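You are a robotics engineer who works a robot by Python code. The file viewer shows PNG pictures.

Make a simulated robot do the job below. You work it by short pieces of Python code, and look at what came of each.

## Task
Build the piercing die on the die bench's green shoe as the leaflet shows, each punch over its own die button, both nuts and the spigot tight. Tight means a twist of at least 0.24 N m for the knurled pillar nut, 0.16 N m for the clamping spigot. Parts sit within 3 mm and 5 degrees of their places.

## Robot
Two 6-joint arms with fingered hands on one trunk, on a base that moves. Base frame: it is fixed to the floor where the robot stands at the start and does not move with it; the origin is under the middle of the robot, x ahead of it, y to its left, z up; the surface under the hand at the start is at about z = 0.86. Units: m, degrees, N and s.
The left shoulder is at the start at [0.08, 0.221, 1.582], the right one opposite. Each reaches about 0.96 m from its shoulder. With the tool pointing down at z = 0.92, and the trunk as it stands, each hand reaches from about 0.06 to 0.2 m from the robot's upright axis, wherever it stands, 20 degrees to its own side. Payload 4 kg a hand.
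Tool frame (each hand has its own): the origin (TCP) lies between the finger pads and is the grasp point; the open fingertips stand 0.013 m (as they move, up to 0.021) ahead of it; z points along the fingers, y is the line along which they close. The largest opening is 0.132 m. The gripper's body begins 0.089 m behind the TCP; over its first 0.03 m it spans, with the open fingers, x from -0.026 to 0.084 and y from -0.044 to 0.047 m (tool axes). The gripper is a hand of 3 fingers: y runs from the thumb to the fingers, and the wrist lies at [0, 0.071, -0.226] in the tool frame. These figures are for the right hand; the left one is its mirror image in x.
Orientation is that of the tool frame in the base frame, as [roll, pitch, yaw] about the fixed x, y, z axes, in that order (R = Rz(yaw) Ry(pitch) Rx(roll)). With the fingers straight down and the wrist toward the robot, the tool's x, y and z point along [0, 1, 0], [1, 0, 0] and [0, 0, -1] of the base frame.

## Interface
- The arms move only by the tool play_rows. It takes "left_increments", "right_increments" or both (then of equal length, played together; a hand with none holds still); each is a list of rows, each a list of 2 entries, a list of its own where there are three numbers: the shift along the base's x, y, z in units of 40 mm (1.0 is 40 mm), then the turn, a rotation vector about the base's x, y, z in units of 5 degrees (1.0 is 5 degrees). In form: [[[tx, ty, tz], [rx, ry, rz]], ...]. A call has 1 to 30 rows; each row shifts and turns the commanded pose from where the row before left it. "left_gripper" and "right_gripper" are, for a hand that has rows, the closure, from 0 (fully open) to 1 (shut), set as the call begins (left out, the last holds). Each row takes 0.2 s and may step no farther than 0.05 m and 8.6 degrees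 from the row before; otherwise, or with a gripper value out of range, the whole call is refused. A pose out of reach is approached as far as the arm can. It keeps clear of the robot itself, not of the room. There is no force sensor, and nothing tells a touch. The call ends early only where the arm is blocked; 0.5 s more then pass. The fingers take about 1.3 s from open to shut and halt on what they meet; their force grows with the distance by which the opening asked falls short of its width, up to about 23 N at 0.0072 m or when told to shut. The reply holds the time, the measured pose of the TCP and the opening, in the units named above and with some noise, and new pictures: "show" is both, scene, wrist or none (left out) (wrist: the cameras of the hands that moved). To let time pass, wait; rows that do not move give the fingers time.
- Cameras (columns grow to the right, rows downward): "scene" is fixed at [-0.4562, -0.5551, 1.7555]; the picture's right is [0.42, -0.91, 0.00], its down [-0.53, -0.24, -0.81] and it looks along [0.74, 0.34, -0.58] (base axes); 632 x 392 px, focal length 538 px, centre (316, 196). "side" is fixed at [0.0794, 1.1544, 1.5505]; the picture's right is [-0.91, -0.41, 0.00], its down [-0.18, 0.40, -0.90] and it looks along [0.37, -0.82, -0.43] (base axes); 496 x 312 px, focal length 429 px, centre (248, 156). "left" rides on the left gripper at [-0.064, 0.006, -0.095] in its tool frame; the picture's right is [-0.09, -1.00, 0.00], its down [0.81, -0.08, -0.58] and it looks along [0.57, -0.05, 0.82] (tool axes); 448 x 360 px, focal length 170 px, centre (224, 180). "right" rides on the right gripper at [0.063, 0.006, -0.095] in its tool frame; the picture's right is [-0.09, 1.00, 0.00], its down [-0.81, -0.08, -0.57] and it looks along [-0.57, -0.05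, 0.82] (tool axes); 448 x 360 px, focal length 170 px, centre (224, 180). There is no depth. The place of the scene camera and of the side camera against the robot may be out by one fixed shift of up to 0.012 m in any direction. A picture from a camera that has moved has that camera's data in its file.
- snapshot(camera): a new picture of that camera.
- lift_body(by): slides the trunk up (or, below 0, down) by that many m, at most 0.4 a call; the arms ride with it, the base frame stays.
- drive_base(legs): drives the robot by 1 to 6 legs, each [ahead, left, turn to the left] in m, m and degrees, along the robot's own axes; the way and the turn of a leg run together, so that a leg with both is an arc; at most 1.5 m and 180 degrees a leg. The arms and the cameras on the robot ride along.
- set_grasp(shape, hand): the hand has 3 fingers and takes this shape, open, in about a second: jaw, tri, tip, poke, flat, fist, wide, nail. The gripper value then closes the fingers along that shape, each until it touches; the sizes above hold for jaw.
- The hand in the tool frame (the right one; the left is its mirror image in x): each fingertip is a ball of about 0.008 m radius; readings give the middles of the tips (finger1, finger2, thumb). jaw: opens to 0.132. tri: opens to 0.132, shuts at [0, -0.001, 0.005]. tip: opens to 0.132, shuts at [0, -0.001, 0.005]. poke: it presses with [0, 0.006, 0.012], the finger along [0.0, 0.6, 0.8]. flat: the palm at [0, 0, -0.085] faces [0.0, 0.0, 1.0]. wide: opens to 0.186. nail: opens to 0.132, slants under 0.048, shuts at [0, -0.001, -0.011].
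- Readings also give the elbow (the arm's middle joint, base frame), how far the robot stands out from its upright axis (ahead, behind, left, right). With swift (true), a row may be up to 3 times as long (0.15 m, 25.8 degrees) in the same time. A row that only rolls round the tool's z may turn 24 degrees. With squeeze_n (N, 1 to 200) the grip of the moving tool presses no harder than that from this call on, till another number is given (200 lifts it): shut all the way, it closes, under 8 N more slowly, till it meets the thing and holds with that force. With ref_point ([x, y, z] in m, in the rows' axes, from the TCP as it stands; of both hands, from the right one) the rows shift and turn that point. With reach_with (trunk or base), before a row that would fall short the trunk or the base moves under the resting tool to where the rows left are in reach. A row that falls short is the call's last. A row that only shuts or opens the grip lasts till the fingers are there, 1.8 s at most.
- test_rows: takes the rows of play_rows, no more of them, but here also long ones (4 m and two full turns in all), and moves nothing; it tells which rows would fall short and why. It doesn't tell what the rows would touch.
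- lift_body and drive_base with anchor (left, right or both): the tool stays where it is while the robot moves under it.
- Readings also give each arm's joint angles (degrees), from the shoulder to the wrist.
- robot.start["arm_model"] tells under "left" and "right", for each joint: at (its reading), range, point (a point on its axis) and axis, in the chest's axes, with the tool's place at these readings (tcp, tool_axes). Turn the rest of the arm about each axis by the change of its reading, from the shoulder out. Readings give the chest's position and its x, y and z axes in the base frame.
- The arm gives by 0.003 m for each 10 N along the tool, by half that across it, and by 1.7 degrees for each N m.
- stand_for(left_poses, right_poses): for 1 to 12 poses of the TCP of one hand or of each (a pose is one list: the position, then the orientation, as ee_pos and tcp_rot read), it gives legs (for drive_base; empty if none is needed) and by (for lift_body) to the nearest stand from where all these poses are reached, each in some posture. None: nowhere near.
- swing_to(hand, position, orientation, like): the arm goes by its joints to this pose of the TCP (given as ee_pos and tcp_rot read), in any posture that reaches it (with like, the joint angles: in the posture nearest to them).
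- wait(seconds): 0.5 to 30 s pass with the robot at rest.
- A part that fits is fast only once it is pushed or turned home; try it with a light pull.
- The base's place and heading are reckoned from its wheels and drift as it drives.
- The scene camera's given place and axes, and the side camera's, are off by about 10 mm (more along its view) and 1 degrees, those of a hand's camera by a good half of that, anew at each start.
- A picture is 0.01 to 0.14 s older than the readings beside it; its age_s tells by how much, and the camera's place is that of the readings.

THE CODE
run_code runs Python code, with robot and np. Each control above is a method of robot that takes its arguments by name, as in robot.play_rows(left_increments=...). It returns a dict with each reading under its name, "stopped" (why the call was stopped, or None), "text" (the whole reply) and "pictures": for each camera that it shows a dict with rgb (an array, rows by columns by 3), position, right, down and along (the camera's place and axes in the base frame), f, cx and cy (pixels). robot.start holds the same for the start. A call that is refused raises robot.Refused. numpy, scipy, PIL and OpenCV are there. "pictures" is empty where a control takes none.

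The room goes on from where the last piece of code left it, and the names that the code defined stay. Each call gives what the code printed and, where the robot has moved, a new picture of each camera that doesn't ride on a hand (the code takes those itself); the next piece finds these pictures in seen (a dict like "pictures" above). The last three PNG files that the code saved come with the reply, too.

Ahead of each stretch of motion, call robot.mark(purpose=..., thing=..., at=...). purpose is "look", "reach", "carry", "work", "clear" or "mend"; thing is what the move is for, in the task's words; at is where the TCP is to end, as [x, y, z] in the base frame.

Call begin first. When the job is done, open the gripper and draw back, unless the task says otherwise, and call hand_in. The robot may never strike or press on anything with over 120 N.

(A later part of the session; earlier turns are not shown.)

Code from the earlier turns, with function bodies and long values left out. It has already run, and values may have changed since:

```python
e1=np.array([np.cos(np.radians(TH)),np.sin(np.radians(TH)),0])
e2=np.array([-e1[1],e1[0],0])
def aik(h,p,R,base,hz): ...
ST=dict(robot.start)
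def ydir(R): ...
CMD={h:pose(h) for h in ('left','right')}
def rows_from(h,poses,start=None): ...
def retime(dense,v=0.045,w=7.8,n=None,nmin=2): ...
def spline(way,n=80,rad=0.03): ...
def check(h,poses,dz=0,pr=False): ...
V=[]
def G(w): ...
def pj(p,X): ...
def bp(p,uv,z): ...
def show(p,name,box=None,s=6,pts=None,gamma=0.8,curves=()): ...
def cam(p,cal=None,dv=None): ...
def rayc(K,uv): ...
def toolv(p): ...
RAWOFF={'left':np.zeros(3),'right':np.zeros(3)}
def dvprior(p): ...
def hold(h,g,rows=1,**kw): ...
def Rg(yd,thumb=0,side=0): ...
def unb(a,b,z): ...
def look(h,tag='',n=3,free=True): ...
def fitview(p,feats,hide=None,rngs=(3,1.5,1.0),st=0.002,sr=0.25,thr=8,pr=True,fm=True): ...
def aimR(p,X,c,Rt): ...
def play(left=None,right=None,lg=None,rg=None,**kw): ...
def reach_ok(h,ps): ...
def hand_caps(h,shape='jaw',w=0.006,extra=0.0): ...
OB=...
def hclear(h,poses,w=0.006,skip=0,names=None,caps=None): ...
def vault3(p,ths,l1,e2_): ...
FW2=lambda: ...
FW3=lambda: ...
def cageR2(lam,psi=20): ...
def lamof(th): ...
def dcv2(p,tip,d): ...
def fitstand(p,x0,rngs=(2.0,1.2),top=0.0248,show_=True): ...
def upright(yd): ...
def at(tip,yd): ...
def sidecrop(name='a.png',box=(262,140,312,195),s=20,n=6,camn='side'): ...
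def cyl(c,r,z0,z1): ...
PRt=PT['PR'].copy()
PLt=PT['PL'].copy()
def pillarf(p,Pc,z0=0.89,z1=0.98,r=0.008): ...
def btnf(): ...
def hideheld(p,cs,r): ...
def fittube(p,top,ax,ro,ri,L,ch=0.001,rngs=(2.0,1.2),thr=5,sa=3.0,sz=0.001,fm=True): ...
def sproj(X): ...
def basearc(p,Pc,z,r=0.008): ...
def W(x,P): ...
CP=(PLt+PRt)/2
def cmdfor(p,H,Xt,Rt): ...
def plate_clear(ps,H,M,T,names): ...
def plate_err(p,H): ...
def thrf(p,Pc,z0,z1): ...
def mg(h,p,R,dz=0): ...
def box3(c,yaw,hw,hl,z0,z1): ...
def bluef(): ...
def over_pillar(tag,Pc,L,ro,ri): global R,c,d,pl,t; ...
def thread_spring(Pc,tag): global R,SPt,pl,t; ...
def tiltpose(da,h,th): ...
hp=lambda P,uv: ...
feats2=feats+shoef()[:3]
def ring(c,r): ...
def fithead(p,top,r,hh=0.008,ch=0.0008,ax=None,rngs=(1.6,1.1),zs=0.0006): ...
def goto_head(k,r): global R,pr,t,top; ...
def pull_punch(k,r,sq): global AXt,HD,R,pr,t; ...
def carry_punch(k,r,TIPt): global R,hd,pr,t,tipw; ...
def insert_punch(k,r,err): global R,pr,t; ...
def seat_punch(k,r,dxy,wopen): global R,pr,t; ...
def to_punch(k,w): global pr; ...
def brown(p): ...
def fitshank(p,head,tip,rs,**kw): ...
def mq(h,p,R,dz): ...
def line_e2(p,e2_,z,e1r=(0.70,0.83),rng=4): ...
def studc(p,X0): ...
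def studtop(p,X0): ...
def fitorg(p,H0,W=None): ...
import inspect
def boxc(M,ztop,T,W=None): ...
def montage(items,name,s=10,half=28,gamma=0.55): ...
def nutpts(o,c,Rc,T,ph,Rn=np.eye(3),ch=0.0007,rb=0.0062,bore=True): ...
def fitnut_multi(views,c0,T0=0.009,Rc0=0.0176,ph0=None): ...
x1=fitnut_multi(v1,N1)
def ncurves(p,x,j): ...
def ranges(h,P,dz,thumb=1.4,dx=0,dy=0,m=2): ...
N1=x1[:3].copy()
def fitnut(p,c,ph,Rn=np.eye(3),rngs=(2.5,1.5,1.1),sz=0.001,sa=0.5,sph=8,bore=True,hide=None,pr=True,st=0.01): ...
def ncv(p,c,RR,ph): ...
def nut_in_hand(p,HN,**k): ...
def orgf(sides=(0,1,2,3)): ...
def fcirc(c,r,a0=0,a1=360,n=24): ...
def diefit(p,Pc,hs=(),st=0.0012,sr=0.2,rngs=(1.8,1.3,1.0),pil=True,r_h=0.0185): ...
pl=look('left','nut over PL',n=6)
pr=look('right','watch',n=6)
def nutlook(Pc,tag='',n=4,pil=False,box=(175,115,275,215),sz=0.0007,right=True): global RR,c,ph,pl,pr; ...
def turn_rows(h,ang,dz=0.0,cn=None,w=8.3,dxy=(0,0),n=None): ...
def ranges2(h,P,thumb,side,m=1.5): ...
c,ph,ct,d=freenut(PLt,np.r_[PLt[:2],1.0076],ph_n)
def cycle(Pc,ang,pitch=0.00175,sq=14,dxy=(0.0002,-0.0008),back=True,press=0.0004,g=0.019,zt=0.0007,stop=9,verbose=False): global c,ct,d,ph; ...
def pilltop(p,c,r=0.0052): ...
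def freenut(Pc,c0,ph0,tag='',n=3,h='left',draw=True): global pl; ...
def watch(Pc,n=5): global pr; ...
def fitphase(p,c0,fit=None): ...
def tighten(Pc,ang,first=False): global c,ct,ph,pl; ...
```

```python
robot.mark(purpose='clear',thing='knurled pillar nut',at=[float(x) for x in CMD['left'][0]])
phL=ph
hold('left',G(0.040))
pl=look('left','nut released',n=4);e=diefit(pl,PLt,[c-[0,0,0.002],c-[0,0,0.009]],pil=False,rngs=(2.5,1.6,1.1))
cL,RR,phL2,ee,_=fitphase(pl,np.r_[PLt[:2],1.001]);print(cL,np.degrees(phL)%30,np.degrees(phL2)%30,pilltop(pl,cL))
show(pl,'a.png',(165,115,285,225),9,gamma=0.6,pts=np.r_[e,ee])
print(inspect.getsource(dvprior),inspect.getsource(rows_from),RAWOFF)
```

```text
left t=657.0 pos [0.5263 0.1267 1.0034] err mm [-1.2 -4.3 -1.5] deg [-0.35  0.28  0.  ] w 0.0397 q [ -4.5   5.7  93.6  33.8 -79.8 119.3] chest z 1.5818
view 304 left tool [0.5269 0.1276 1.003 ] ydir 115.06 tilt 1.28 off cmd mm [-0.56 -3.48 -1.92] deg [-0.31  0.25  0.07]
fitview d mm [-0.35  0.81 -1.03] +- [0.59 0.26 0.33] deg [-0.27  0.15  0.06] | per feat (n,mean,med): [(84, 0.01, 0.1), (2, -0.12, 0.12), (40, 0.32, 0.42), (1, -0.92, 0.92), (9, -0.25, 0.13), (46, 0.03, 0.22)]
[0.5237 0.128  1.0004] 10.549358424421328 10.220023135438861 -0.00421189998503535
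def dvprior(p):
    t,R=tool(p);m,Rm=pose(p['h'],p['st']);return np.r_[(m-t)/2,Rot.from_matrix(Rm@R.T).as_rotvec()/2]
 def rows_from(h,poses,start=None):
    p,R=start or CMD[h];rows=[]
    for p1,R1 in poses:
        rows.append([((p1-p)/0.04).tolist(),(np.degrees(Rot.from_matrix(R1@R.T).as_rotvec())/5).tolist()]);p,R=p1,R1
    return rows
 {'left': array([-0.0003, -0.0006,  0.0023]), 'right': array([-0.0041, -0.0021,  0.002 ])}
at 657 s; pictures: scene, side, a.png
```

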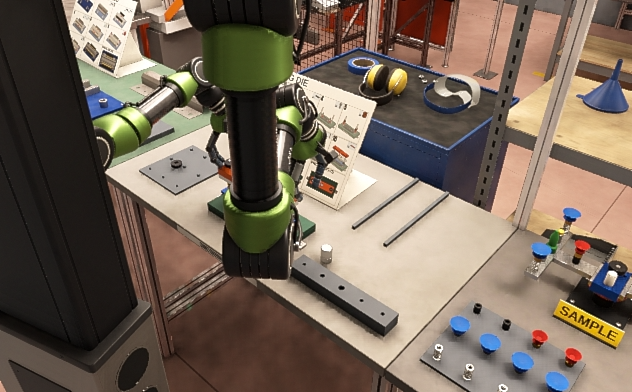

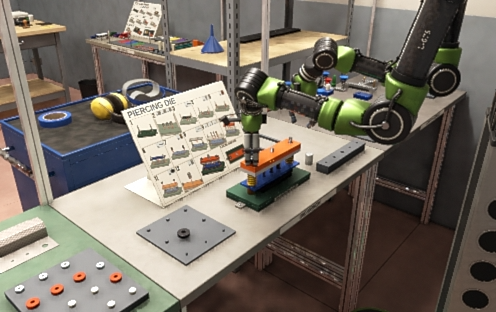

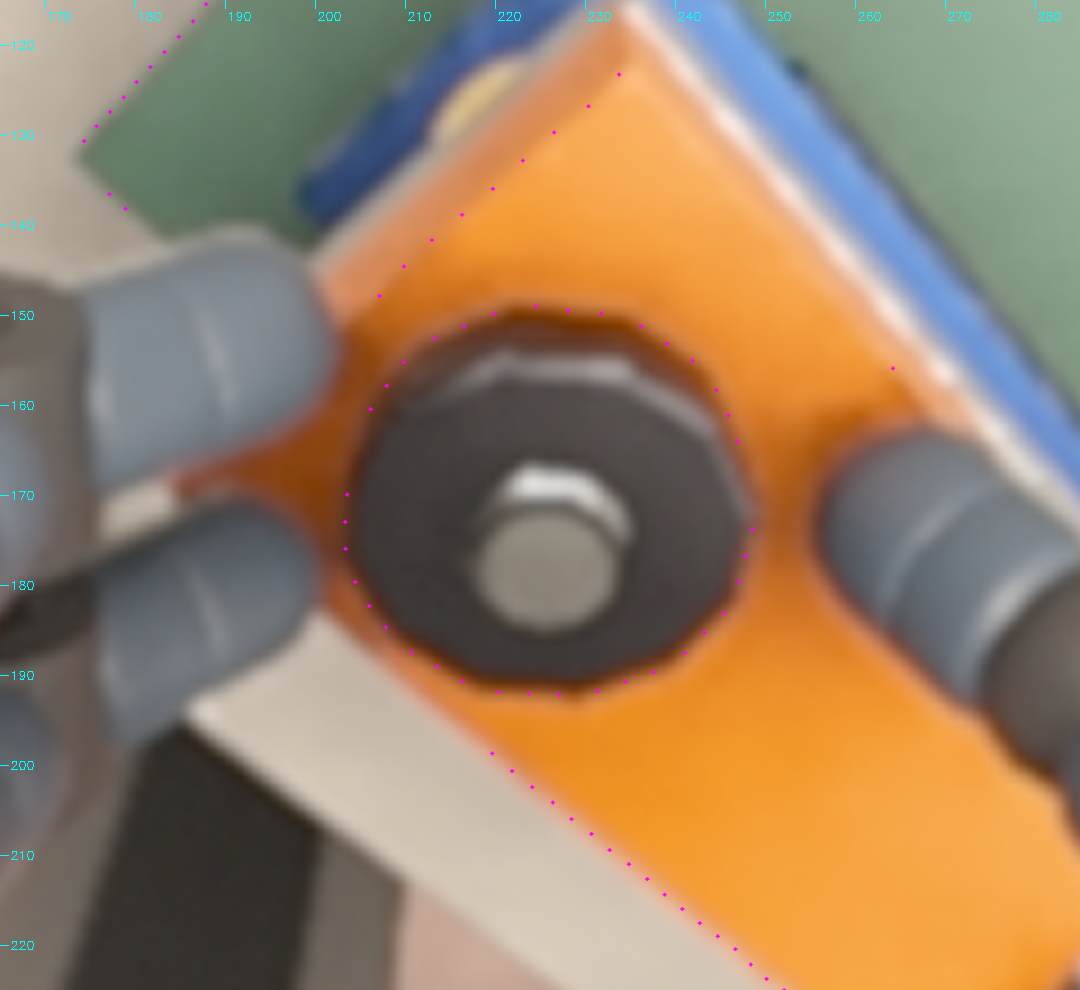

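```python
sh=np.array([-0.0005,-0.0025,-0.0018]);CMD['left']=(CMD['left'][0]+sh,CMD['left'][1]);RAWOFF['left']=RAWOFF['left']+sh
OB['nutL']=cyl(PLt,0.017,0.987,1.001);OB.pop('nut2',None)
Rn=Rg(130.3,1.4);NN=np.array([0.0016,0.0012,0.0046]);tl=N1-[0,0,0.0053]-Rn@NN
c0,R0=CMD['left']
way=[(c0+[0,0,0.04],Rg(116,1.4)),(np.r_[0.45*c0[:2]+0.55*tl[:2],1.02],Rg(125,1.4)),(tl+[0,0,0.06],Rn),(tl+[0,0,0.02],Rn)]
L=retime(spline([CMD['left']]+way,rad=0.025),v=0.04)
dense=spline([CMD['left']]+way,rad=0.025)
print(len(L),check('left',L),reach_ok('left',L),hclear('left',L,w=0.040))
robot.mark(purpose='reach',thing='second knurled pillar nut',at=[float(x) for x in tl])
play(left=L)
pl=look('left','nut1 pre');e=fitview(pl,feats2,st=0.001,sr=0.12)
c,RR,ph,ee,_=fitnut(pl,N1,x1[5]);show(pl,'a.png',(165,115,285,215),10,pts=ee,curves=ncv(pl,c,RR,ph),gamma=0.6)
watch(PLt)
```

```text
11 30.18512186130691 True {'nutL': (np.float64(8.2), 0), 'nut1': (np.float64(11.5), 36), 'PL': (np.float64(14.9), 0), 'orange': (np.float64(16.5), 36), 'peg': (np.float64(21.4), 36), 'table': (np.float64(27.5), 36)}
left t=660.4 pos [0.6078 0.3805 0.901 ] err mm [-1.   0.1 -1.2] deg [-0.22 -0.05  0.  ] w 0.0397 q [ 23.3  28.6  43.6  41.2 -65.7  91.4] chest z 1.5829
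view 305 left tool [0.6083 0.38   0.9007] ydir 130.23 tilt 1.25 off cmd mm [-0.52 -0.43 -1.49] deg [-0.18 -0.03 -0.06]
fitview d mm [1.62 1.4  0.4 ] +- [0.6  0.52 0.56] deg [-0.26  0.04 -0.07] | per feat (n,mean,med): [(26, -0.12, 0.13), (38, 0.23, 0.26), (41, -0.1, 0.13), (19, 0.32, 0.29)]
nut top [0.6079 0.3812 0.8821] tool [ 1.2  1.  19.3] axis [ 0.001 -0.     1.   ] ph 25.3 n 46 med 0.12
view 306 right tool [ 0.4527 -0.1162  1.0396] ydir 163.20 tilt 2.14 off cmd mm [-0.2  -0.53 -0.35] deg [ 0.25 -0.49 -0.02]
at 660 s; pictures: scene, side, a.png, b.png
```

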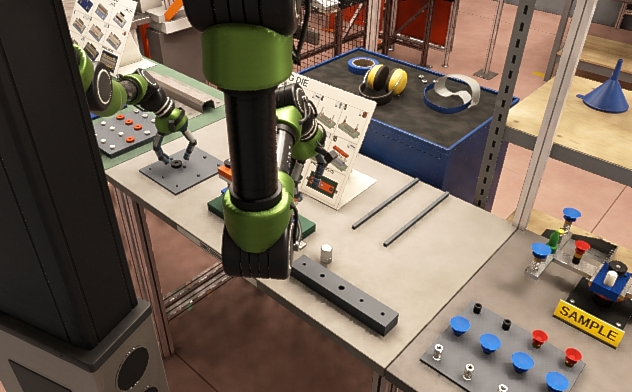

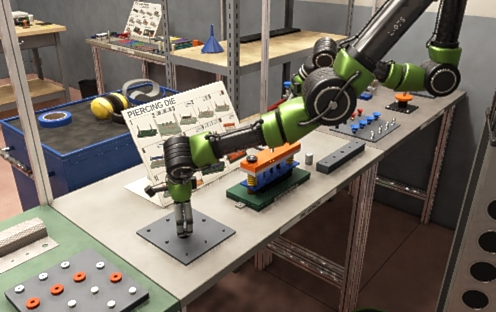

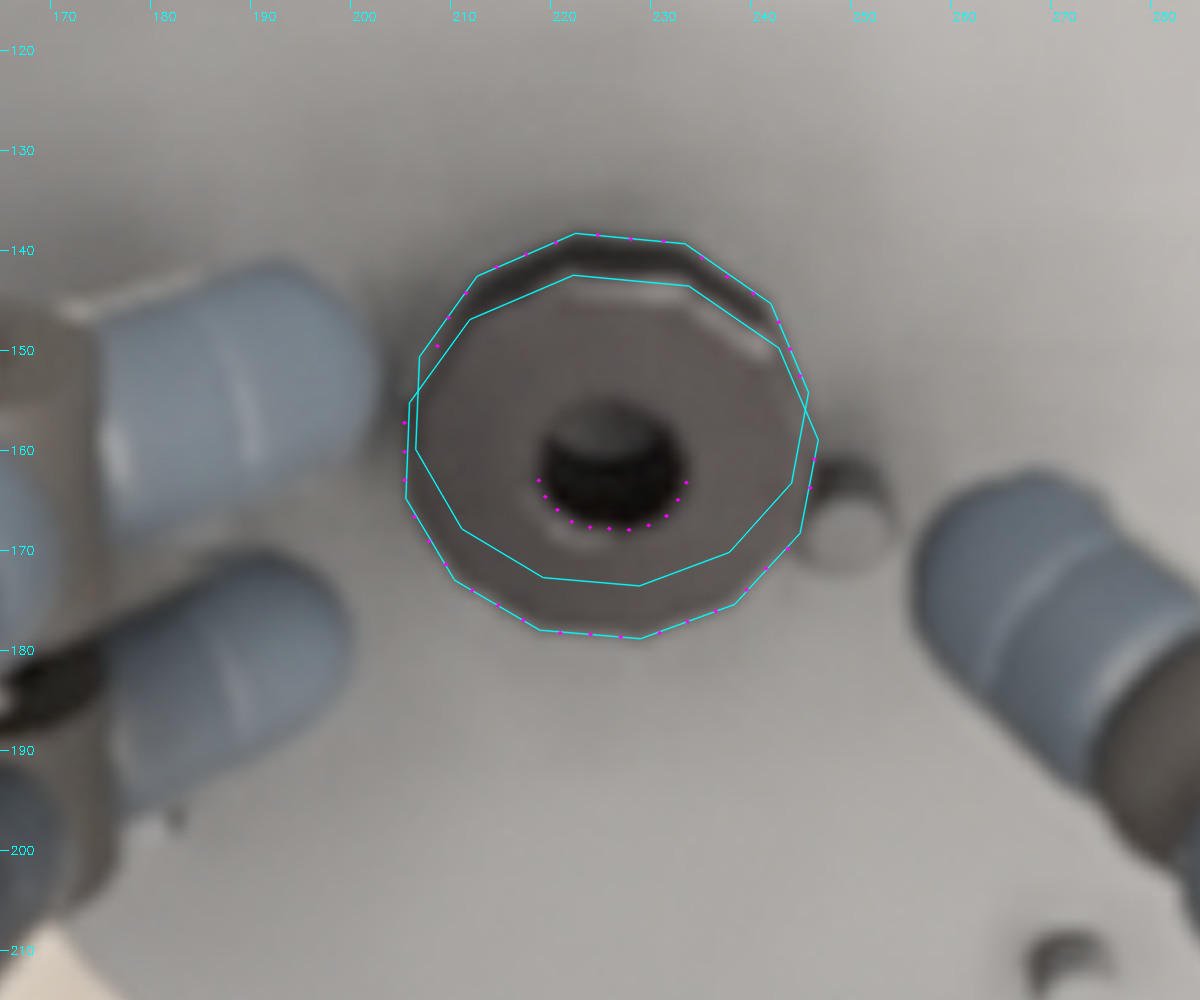

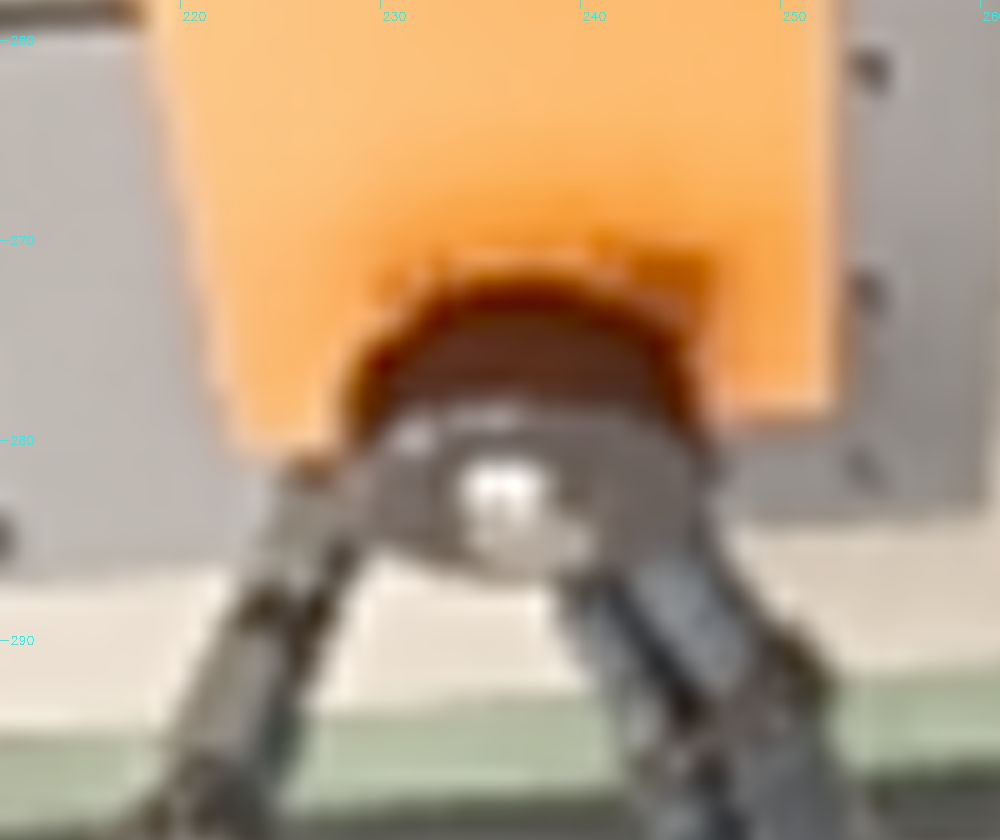

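```python
for zz in(0.871,0.873):
    Pg=bp(pl,np.array([[248.9,168.6]]),zz)[0];v=Pg-c;print(Pg,np.linalg.norm(v[:2]),np.degrees(np.arctan2(v[1],v[0]))+180)
# triangulate its top with an earlier view
def ray(p,uv):
    K=cam(p);d=rayc(K,np.array([uv],float))[0];return K[0],d/np.linalg.norm(d)
def tri2(rs):
    A=sum(np.eye(3)-np.outer(d,d) for o,d in rs);b=sum((np.eye(3)-np.outer(d,d))@o for o,d in rs);return np.linalg.solve(A,b)
Pg=tri2([ray(pl,(248.9,168.6)),ray(V[248],(138.4,75.2))]);print(Pg)
show(pl,'a.png',(235,150,265,180),25,curves=[pj(pl,ring(Pg,0.0052)),pj(pl,ring(np.r_[Pg[:2],0.866],0.0052))],gamma=0.6)
OB['peg']=cyl(Pg,0.0054,0.86,Pg[2]+0.0003)
for yd in(100.3,110,160.3,165,170,175,185,190.3):
    Rt=Rg(yd,1.4);tt=c-[0,0,0.005]-Rt@NN
    print(yd,mq('left',tt,Rt,0),[hclear('left',[(tt,Rt)],w=w,names=['peg']) for w in(0.038,0.032,0.026)])
```

```text
[0.6141 0.3577 0.871 ] 0.024306757748059096 104.65108635278418
[0.6147 0.3588 0.873 ] 0.023423485177777693 106.81425089214297
[0.6145 0.359  0.8735]
100.3 None [{'peg': (np.float64(-5.7), 36)}, {'peg': (np.float64(-5.8), 36)}, {'peg': (np.float64(-5.7), 36)}]
110 None [{'peg': (np.float64(-5.5), 36)}, {'peg': (np.float64(-5.8), 36)}, {'peg': (np.float64(-5.7), 36)}]
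160.3 (41, 2, 43) [{'peg': (np.float64(11.6), 36)}, {'peg': (np.float64(9.9), 36)}, {'peg': (np.float64(8.5), 36)}]
165 (43, 2, 45) [{'peg': (np.float64(13.3), 36)}, {'peg': (np.float64(11.6), 36)}, {'peg': (np.float64(10.1), 36)}]
170 (39, 5, 46) [{'peg': (np.float64(15.2), 36)}, {'peg': (np.float64(13.4), 36)}, {'peg': (np.float64(11.8), 36)}]
175 (32, 5, 47) [{'peg': (np.float64(17.0), 36)}, {'peg': (np.float64(15.1), 36)}, {'peg': (np.float64(13.4), 36)}]
185 (15, 5, 49) [{'peg': (np.float64(19.2), 0)}, {'peg': (np.float64(16.4), 0)}, {'peg': (np.float64(13.8), 0)}]
190.3 (5, 5, 49) [{'peg': (np.float64(17.4), 0)}, {'peg': (np.float64(14.7), 0)}, {'peg': (np.float64(12.1), 0)}]
at 660 s; pictures: a.png
```

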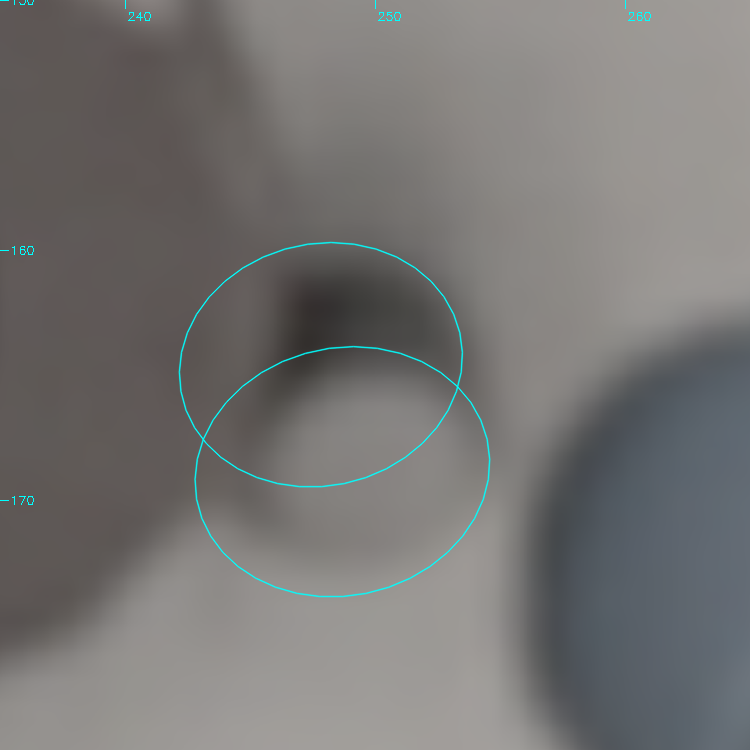

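```python
Rt=Rg(160.3,1.4);q=aimR(pl,c-[0,0,0.0051],NN,Rt);q=(q[0],Rg(160.3,1.4));print(q[0]-CMD['left'][0])
L=retime(spline([CMD['left'],(q[0]+[0,0,0.011],Rg(156,1.4)),q],rad=0.004),v=0.006,w=8);print(len(L),hclear('left',L,w=0.039,names=['peg','table']));assert reach_ok('left',L)
play(left=L)
pl=look('left','nut1 at');c,RR,ph,ee,_=fitnut(pl,c,ph)
t,R=toolv(pl);ct=R.T@(c-t)
if abs(ct[0]-0.0016)<0.002 and abs(ct[1]-0.0012)<0.002 and -0.002<ct[2]<0.001:
    hold('left',1.0,1,squeeze_n=12)
    pl=look('left','nut1 held');c,RR,ph,ee,_=fitnut(pl,c,ph,sa=2)
show(pl,'a.png',(165,125,285,225),10,pts=ee,curves=ncv(pl,c,RR,ph),gamma=0.6);print(np.round(np.array(ST['left_fingertips'])*1e3,1))
```

```text
[-0.0001  0.0013 -0.0198]
7 {'table': (np.float64(7.7), 36), 'peg': (np.float64(10.9), 36)}
left t=662.3 pos [0.6078 0.3818 0.8828] err mm [-0.9  0.1  0.4] deg [-0.1  -0.28  0.  ] w 0.0398 q [ 21.4  23.7  48.1  35.  -46.  119.9] chest z 1.5833
view 307 left tool [0.6082 0.3812 0.8828] ydir 160.30 tilt 1.10 off cmd mm [-0.55 -0.5   0.4 ] deg [-0.07 -0.29 -0.  ]
nut top [0.6063 0.3813 0.8829] tool [ 0.5  1.8 -0. ] axis [0.003 0.002 1.   ] ph 24.7 n 45 med 0.12
left t=663.6 pos [0.6077 0.3819 0.8824] err mm [-1.   0.2  0. ] deg [-0.1  -0.28  0.  ] w 0.0261 q [ 21.4  23.6  48.1  35.  -46.  119.8] chest z 1.5833
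view 308 left tool [0.6081 0.3813 0.8824] ydir 160.29 tilt 1.10 off cmd mm [-0.65 -0.4  -0.05] deg [-0.08 -0.29 -0.01]
nut top [0.6085 0.3801 0.8825] tool [ 0.9 -0.8 -0.2] axis [-0.002  0.01   1.   ] ph 26.7 n 31 med 0.11
[[-12.7  17.9   4.7]
 [ 11.5  20.2   5.4]
 [  0.  -22.1   2.2]]
at 664 s; pictures: scene, side, a.png
```

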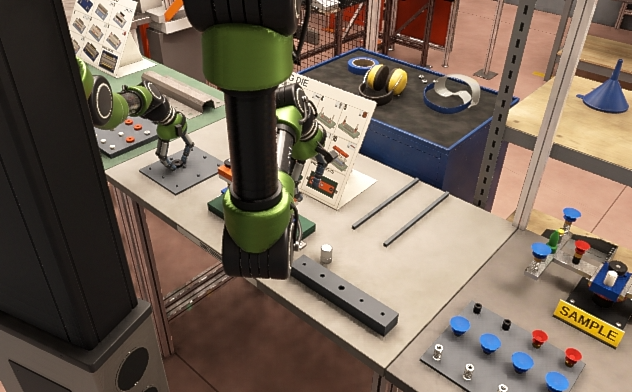

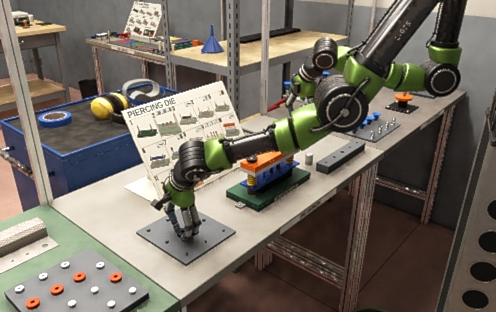

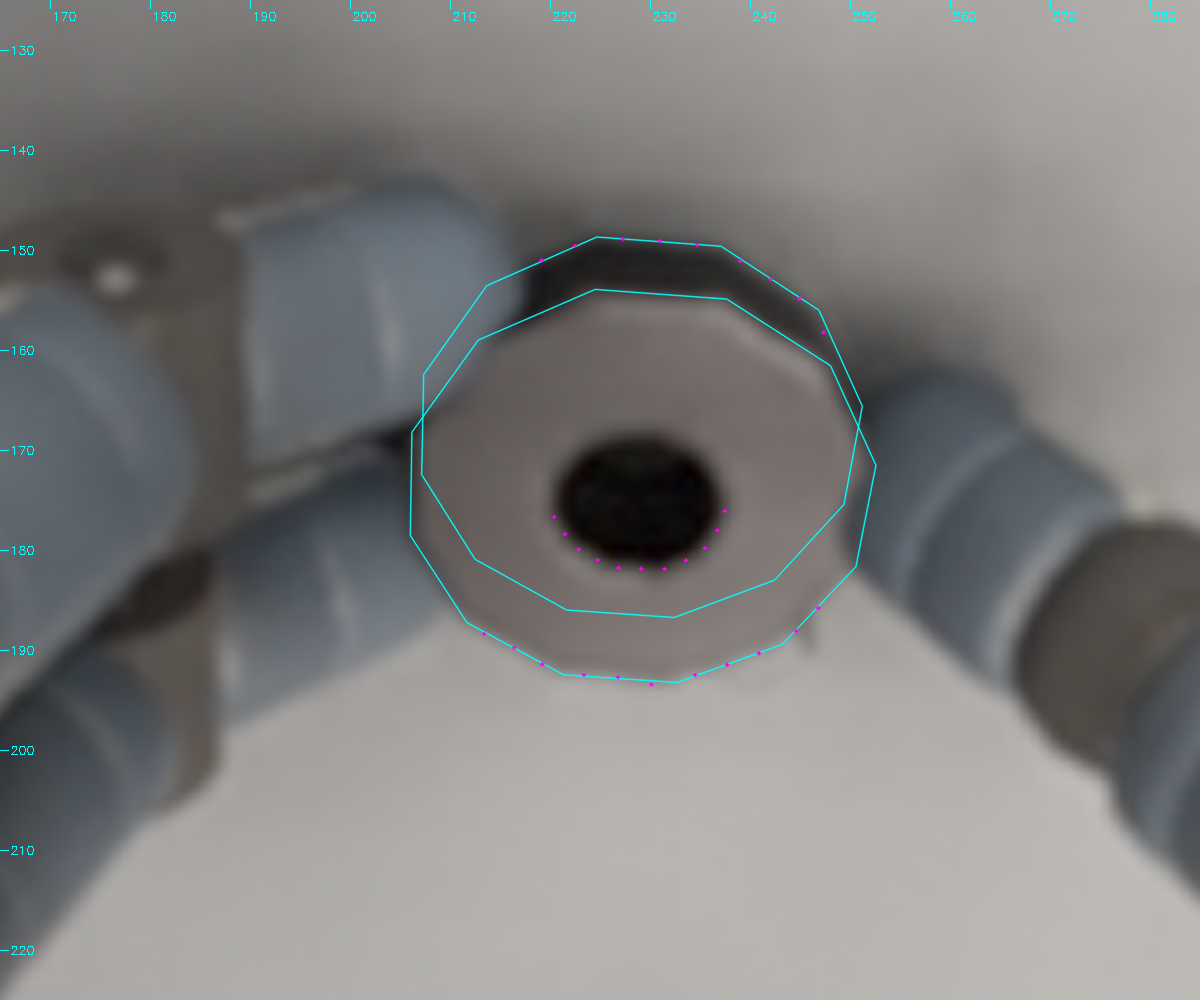

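```python
t,R=toolv(pl);HN=(R.T@(c-t),R.T@RR,ph-np.radians(ydir(R)))
c0,R0=CMD['left']
L=[(c0+[0,0,z],R0) for z in(0.005,0.013,0.022,0.028)];assert reach_ok('left',L)
robot.mark(purpose='carry',thing='second knurled pillar nut',at=[float(PRt[0]),float(PRt[1]),1.008])
play(left=L)
pl=look('left','nut1 up');c,RR,ph,ee=nut_in_hand(pl,HN,sa=2);show(pl,'a.png',(165,125,285,225),10,pts=ee,curves=ncv(pl,c,RR,ph),gamma=0.6);print(np.round(np.array(ST['left_fingertips'])*1e3,1))
print(ranges2('left',np.r_[PRt[:2],1.0],1.4,0))
def hh(pL,pR,wl=0.037,wr=0.05):
    A=[(pL[0]+pL[1]@a,r) for a,r in hand_caps('left',w=wl)];B=[(pR[0]+pR[1]@a,r) for a,r in hand_caps('right',w=wr)]
    return min((np.linalg.norm(a-b)-ra-rb,i,j) for i,(a,ra) in enumerate(A) for j,(b,rb) in enumerate(B))
for e2_,z,yd in((-0.046,0.94,163),(-0.046,1.0,163),(-0.09,1.0,163),(-0.046,0.94,185)):
    pR=(unb([0.4705,e2_,z]),Rg(yd,2.5));print(e2_,z,yd,mq('right',*pR,0),[(y,round(hh((np.r_[PRt[:2],1.003],Rg(y,1.4)),pR)[0]*1e3)) for y in(136,110,85,60,32)])
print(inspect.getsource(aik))
```

```text
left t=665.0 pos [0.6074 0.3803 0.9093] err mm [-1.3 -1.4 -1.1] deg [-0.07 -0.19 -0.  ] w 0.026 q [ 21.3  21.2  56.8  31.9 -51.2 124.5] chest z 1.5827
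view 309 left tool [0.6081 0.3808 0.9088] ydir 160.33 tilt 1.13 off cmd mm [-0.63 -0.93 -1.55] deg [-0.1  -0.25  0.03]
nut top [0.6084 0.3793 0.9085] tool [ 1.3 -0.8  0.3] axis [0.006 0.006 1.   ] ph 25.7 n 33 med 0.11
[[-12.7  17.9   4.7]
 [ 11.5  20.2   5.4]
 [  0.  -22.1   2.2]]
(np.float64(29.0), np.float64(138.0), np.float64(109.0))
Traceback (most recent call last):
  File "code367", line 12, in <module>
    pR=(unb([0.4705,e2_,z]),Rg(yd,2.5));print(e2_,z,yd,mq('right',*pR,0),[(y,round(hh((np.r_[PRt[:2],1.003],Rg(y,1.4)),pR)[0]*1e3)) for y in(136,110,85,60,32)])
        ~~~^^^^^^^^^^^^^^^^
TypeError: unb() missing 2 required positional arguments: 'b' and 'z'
at 665 s; pictures: scene, side, a.png
```

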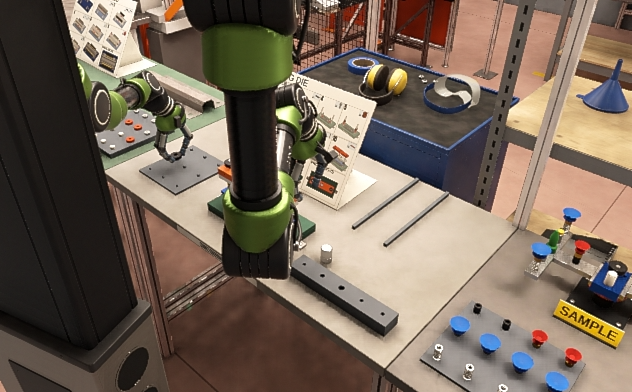

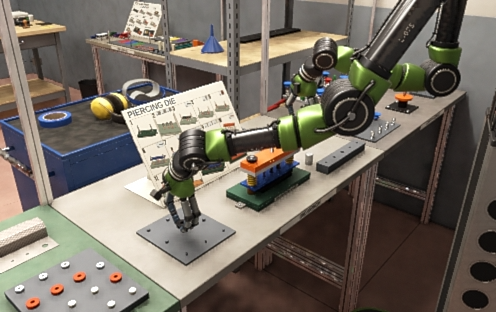

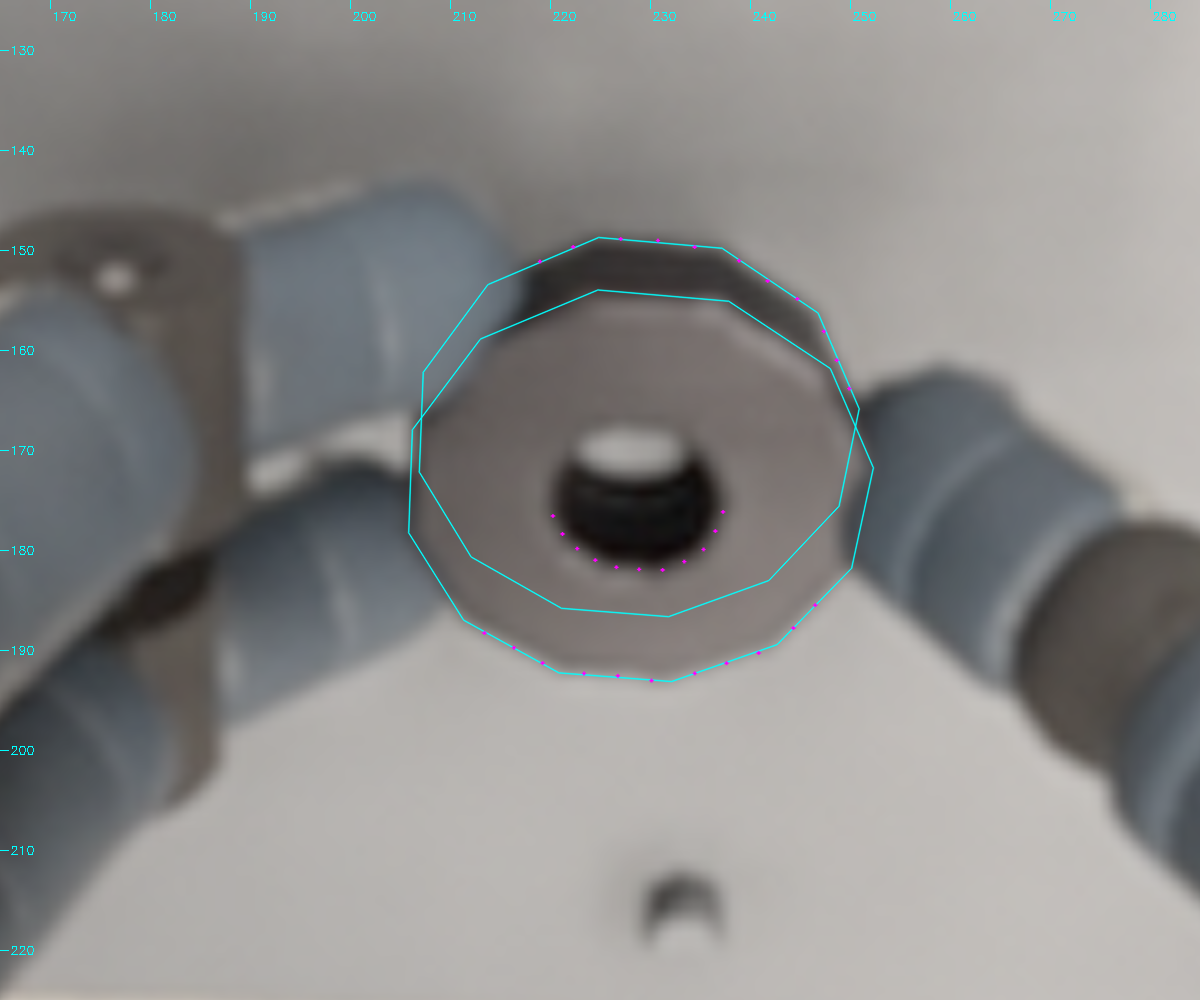

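```python
t,R=toolv(pl);HN=(R.T@(c-t),R.T@RR,ph-np.radians(ydir(R)))
for e2_,z,yd in((-0.046,0.94,163),(-0.046,1.0,163),(-0.09,1.0,163),(-0.046,0.94,180),(-0.1,0.96,163)):
    pR=(unb(0.4705,e2_,z),Rg(yd,2.5));print(e2_,z,yd,mq('right',*pR,0),[(y,round(hh((np.r_[PRt[:2],1.003],Rg(y,1.4)),pR)[0]*1e3)) for y in(136,110,85,60,32)])
show(pr,'a.png')
sidecrop('b.png',box=(180,40,440,220),s=5);
```

```text
-0.046 0.94 163 (26, 5, 100) [(136, 49), (110, 45), (85, 38), (60, 36), (32, 46)]
-0.046 1.0 163 (22, 5, 110) [(136, 51), (110, 60), (85, 53), (60, 44), (32, 47)]
-0.09 1.0 163 (14, 5, 113) [(136, 95), (110, 101), (85, 92), (60, 85), (32, 89)]
-0.046 0.94 180 (2, 5, 101) [(136, 60), (110, 39), (85, 31), (60, 40), (32, 52)]
-0.1 0.96 163 (14, 5, 106) [(136, 103), (110, 102), (85, 93), (60, 90), (32, 100)]
at 665 s; pictures: a.png, b.png
```

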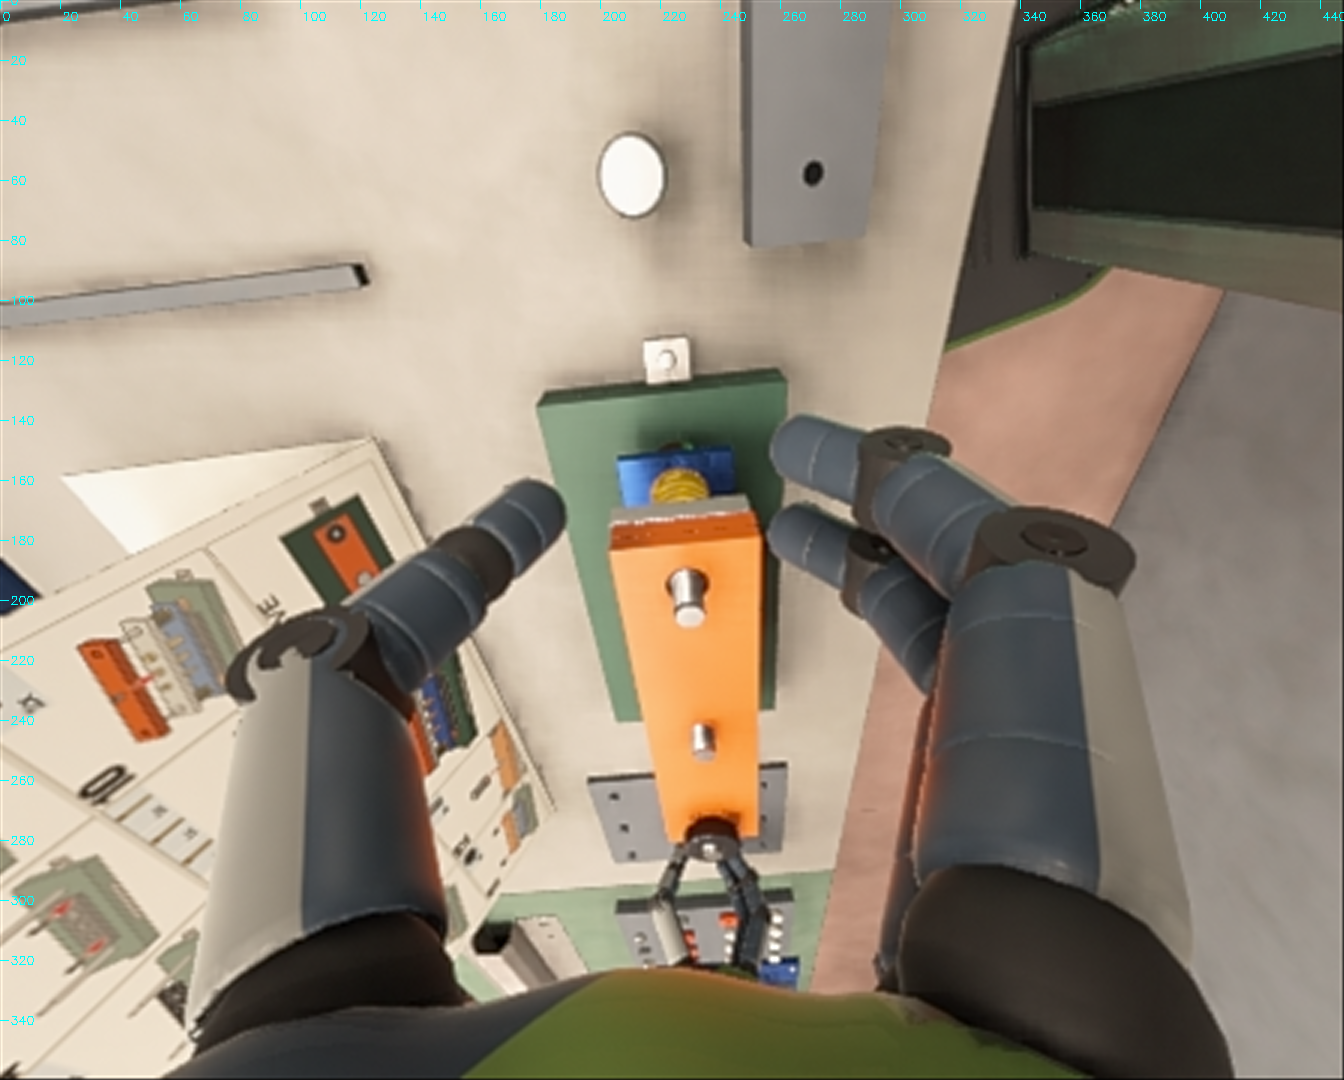

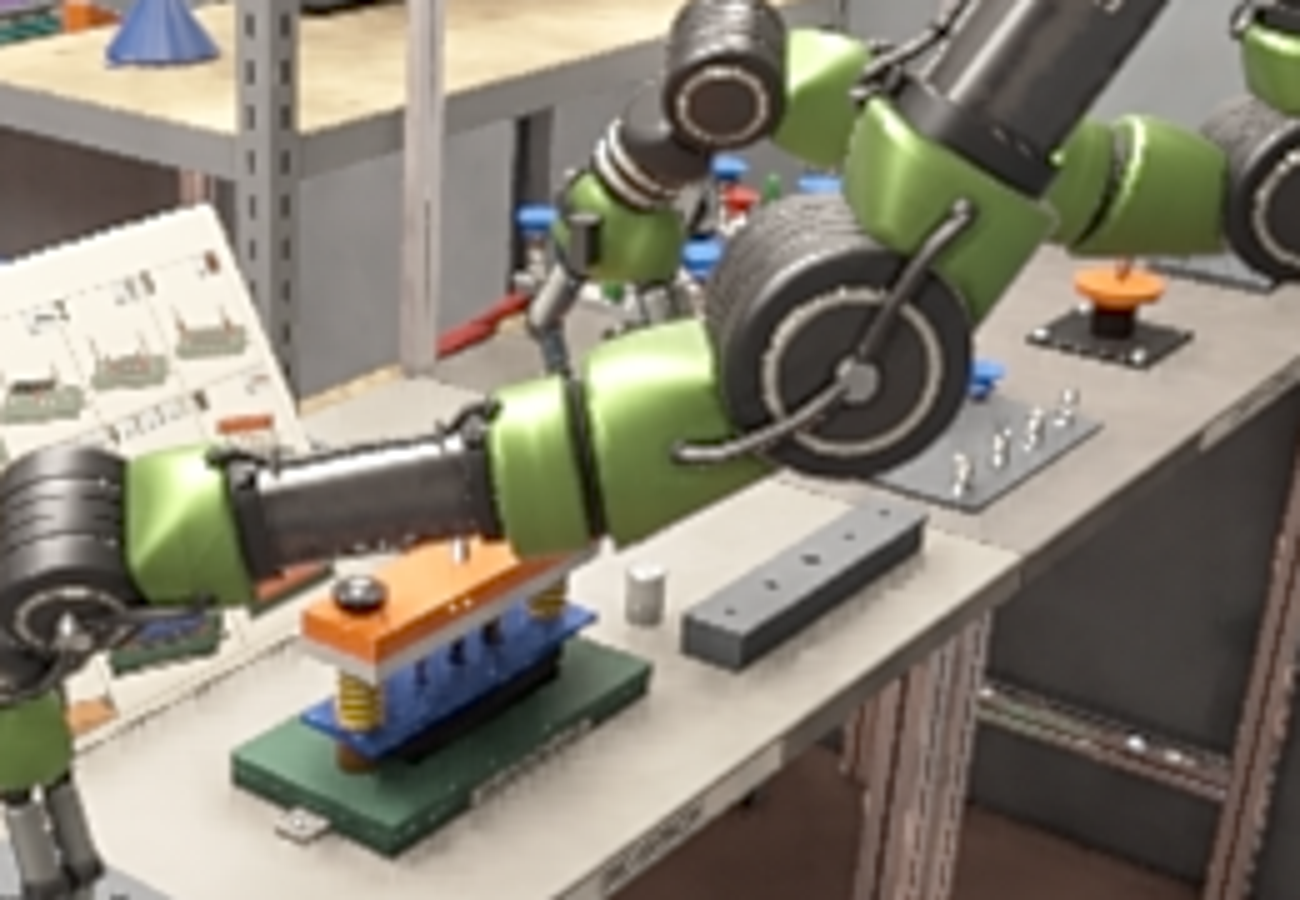

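```python
Rt=Rg(135.5,1.4);tl=np.r_[PRt[:2],1.033]-Rt@HN[0]+np.array([0.0005,0.0015,0.0005])
c0,R0=CMD['left']
way=[(c0+[-0.005,-0.012,0.05],Rg(156,1.4)),(np.array([0.565,0.235,1.05]),Rg(142,1.4)),(np.r_[CP[:2],1.052],Rg(136,1.4)),(tl+[0.003,0.01,0.008],Rt),(tl,Rt)]
L=retime(spline([CMD['left']]+way,rad=0.04),v=0.042);n=len(L)
tr=unb(0.4705,-0.09,1.0)
Rr=retime(spline([CMD['right'],(tr,Rg(163.2,2.5))]),n=8);Rr=Rr+[Rr[-1]]*(n-8)
print(n,check('left',L),reach_ok('left',L),reach_ok('right',Rr),hclear('left',L,w=0.028),hclear('right',Rr,w=0.05),min(hh(a,b)[0] for a,b in zip(L,Rr)))
robot.mark(purpose='carry',thing='second knurled pillar nut',at=[float(x) for x in tl])
play(left=L,right=Rr)
pr=look('right','watch',n=4);e=diefit(pr,PRt,pil=False)
nutlook(PRt,'nut over PR',pil=True,box=(165,105,285,225))
```

```text
14 4.540419413139205 True True {'PR': (np.float64(18.9), 36)} {} 0.09751567991566634
left t=669.0 pos [ 0.469  -0.0497  1.0327] err mm [-1.2 -0.1 -1.1] deg [-0.07  0.07 -0.2 ] w 0.0264 q [-33.3   4.7  99.8   7.7 -66.5 168.1] chest z 1.5833
right t=669.0 pos [ 0.423  -0.2242  1.    ] err mm [-1.5 -2.2  0. ] deg [ 0.36 -0.53 -0.  ] w 0.0491 q [  -2.8  -15.3  114.5  -12.9  -63.4 -158.2] chest z 1.5833
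view 310 right tool [ 0.4232 -0.2239  1.0001] ydir 163.13 tilt 2.15 off cmd mm [-1.27 -1.87  0.05] deg [ 0.37 -0.54 -0.09]
fitview d mm [ 0.52  1.29 -1.74] +- [0.54 0.53 0.5 ] deg [-0.01  0.13 -0.  ] | per feat (n,mean,med): [(84, 0.05, 0.11), (84, -0.15, 0.14), (4, 0.13, 0.13), (40, -0.24, 0.24), (17, -0.19, 0.25), (44, 0.08, 0.24), (47, 0.08, 0.22)]
view 311 left tool [ 0.4695 -0.0498  1.0319] ydir 135.40 tilt 1.37 off cmd mm [-0.71 -0.19 -1.91] deg [-0.14  0.08 -0.09]
fitview d mm [ 0.37 -0.95 -0.45] +- [0.33 0.48 0.33] deg [ 0.04 -0.03  0.05] | per feat (n,mean,med): [(43, -0.01, 0.12), (11, -0.05, 0.1), (36, 0.03, 0.24), (31, 0.03, 0.02), (6, 0.15, 0.21)]
nut top [ 0.4696 -0.0525  1.0307] tool [ 1.5 -1.   0.6] axis [ 0.032 -0.003  0.999] ph 0.8 n 33 med 0.11
nut-pillar (e1,e2) mm [0.21 0.11] collar [-0.24  0.02] tool-cmd [-0.25 -1.11 -2.41]
view 312 right tool [ 0.4232 -0.2239  1.0001] ydir 163.13 tilt 2.15 off cmd mm [-1.27 -1.87  0.05] deg [ 0.37 -0.54 -0.09]
at 669 s; pictures: scene, side, a.png, b.png
```

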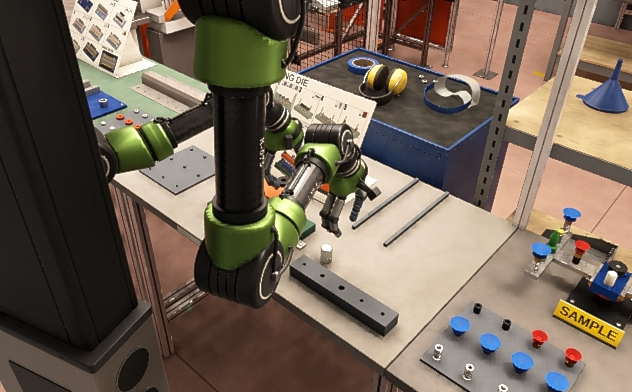

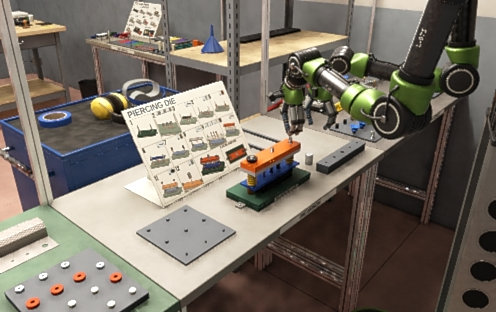

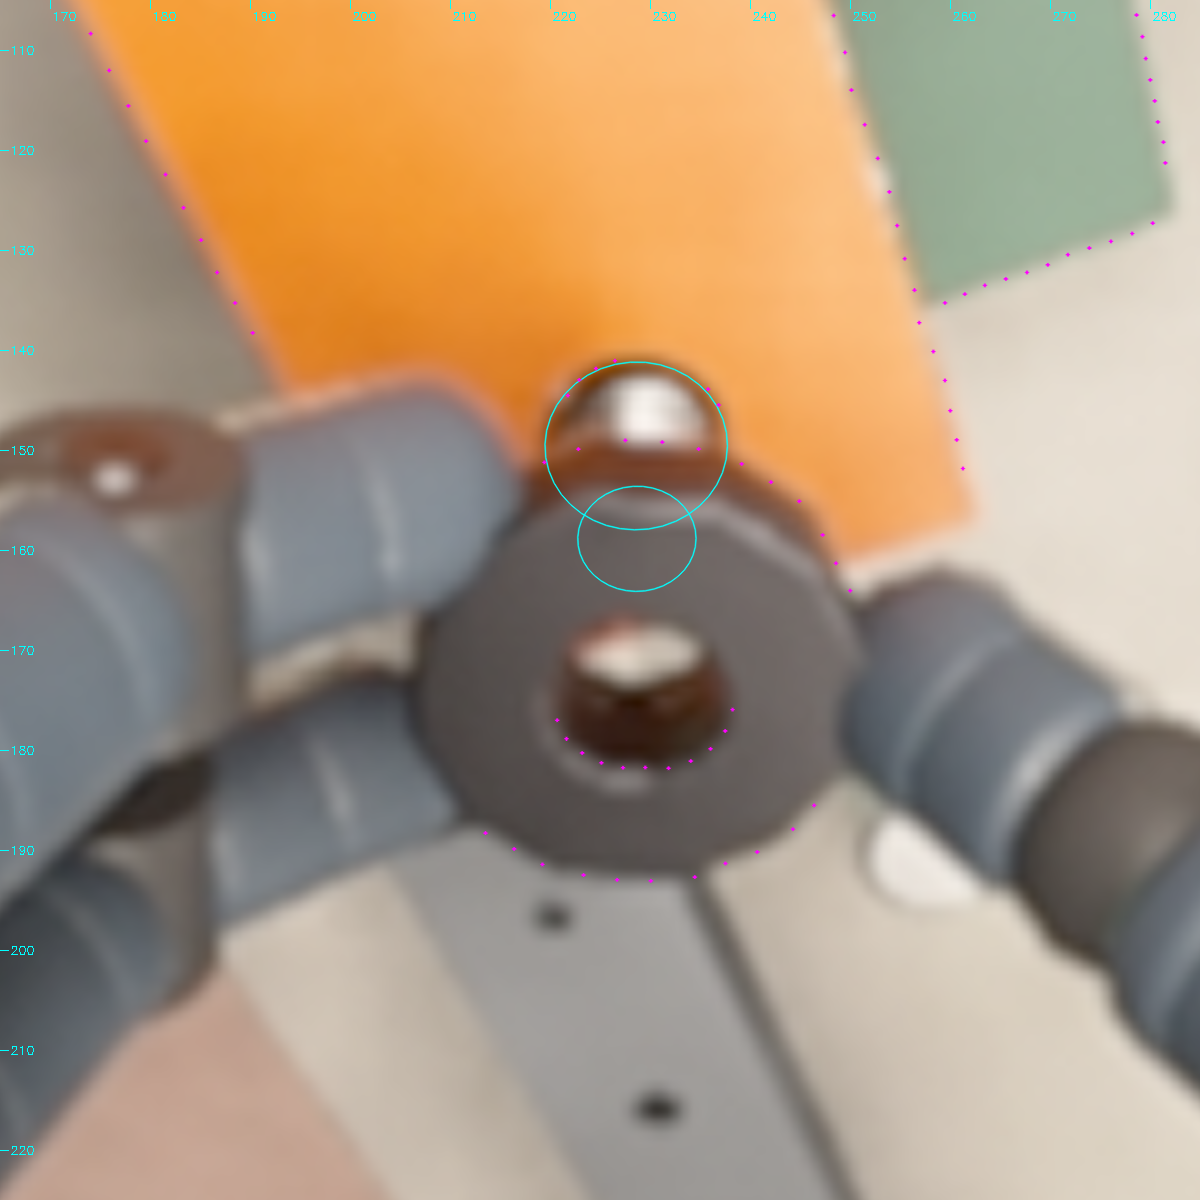

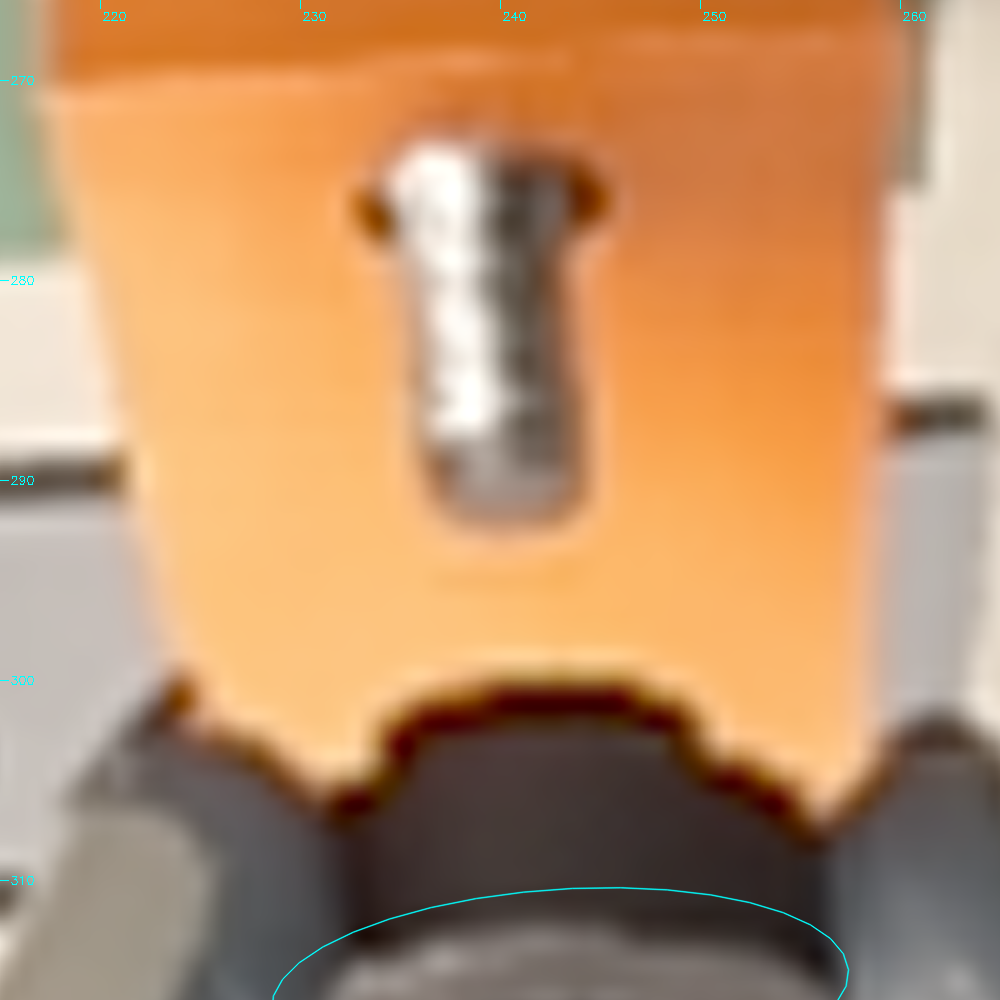

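```python
show(pr,'c.png',(222,268,262,322),20,gamma=0.6,curves=[pj(pr,ring(np.r_[PRt[:2],1.005],0.005)),pj(pr,ring(np.r_[PRt[:2],0.987],0.0085)),pj(pr,ring(c-[0,0,0.0135],0.011)),pj(pr,ring(c-[0,0,0.009],0.0165))])
HN=(np.array([0.0013,-0.0009,0.0003]),HN[1],HN[2])
c0,R0=CMD['left'];d=0.0007*e1-0.0002*e2
L=[(c0+d+[0,0,-z],R0) for z in(0.003,0.007,0.0105)]
assert reach_ok('left',L);play(left=L)
nutlook(PRt,'nut at PR')
```

```text
left t=670.0 pos [ 0.4714 -0.0506  1.022 ] err mm [ 0.6 -0.6 -1.3] deg [-0.07  0.07 -0.2 ] w 0.0264 q [-33.3   4.6  98.2   7.8 -64.8 167.9] chest z 1.5833
view 313 left tool [ 0.4711 -0.0502  1.0212] ydir 135.39 tilt 1.39 off cmd mm [ 0.28 -0.2  -2.1 ] deg [-0.11  0.09 -0.11]
fitview d mm [-0.76 -0.18 -0.31] +- [0.34 0.7  0.29] deg [-0.05  0.03  0.06] | per feat (n,mean,med): [(43, 0.0, 0.12), (11, 0.01, 0.05), (35, 0.06, 0.24), (30, 0.02, 0.01)]
nut top [ 0.47   -0.0524  1.0205] tool [ 1.5 -1.1  0.5] axis [ 0.038 -0.017  0.999] ph 0.6 n 31 med 0.11
nut-pillar (e1,e2) mm [0.6  0.35] collar [0.02 0.42] tool-cmd [-0.47 -0.5  -2.35]
view 314 right tool [ 0.4233 -0.2238  1.0001] ydir 163.13 tilt 2.15 off cmd mm [-1.22 -1.82  0.05] deg [ 0.36 -0.54 -0.09]
at 670 s; pictures: scene, side, c.png, a.png, b.png
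```

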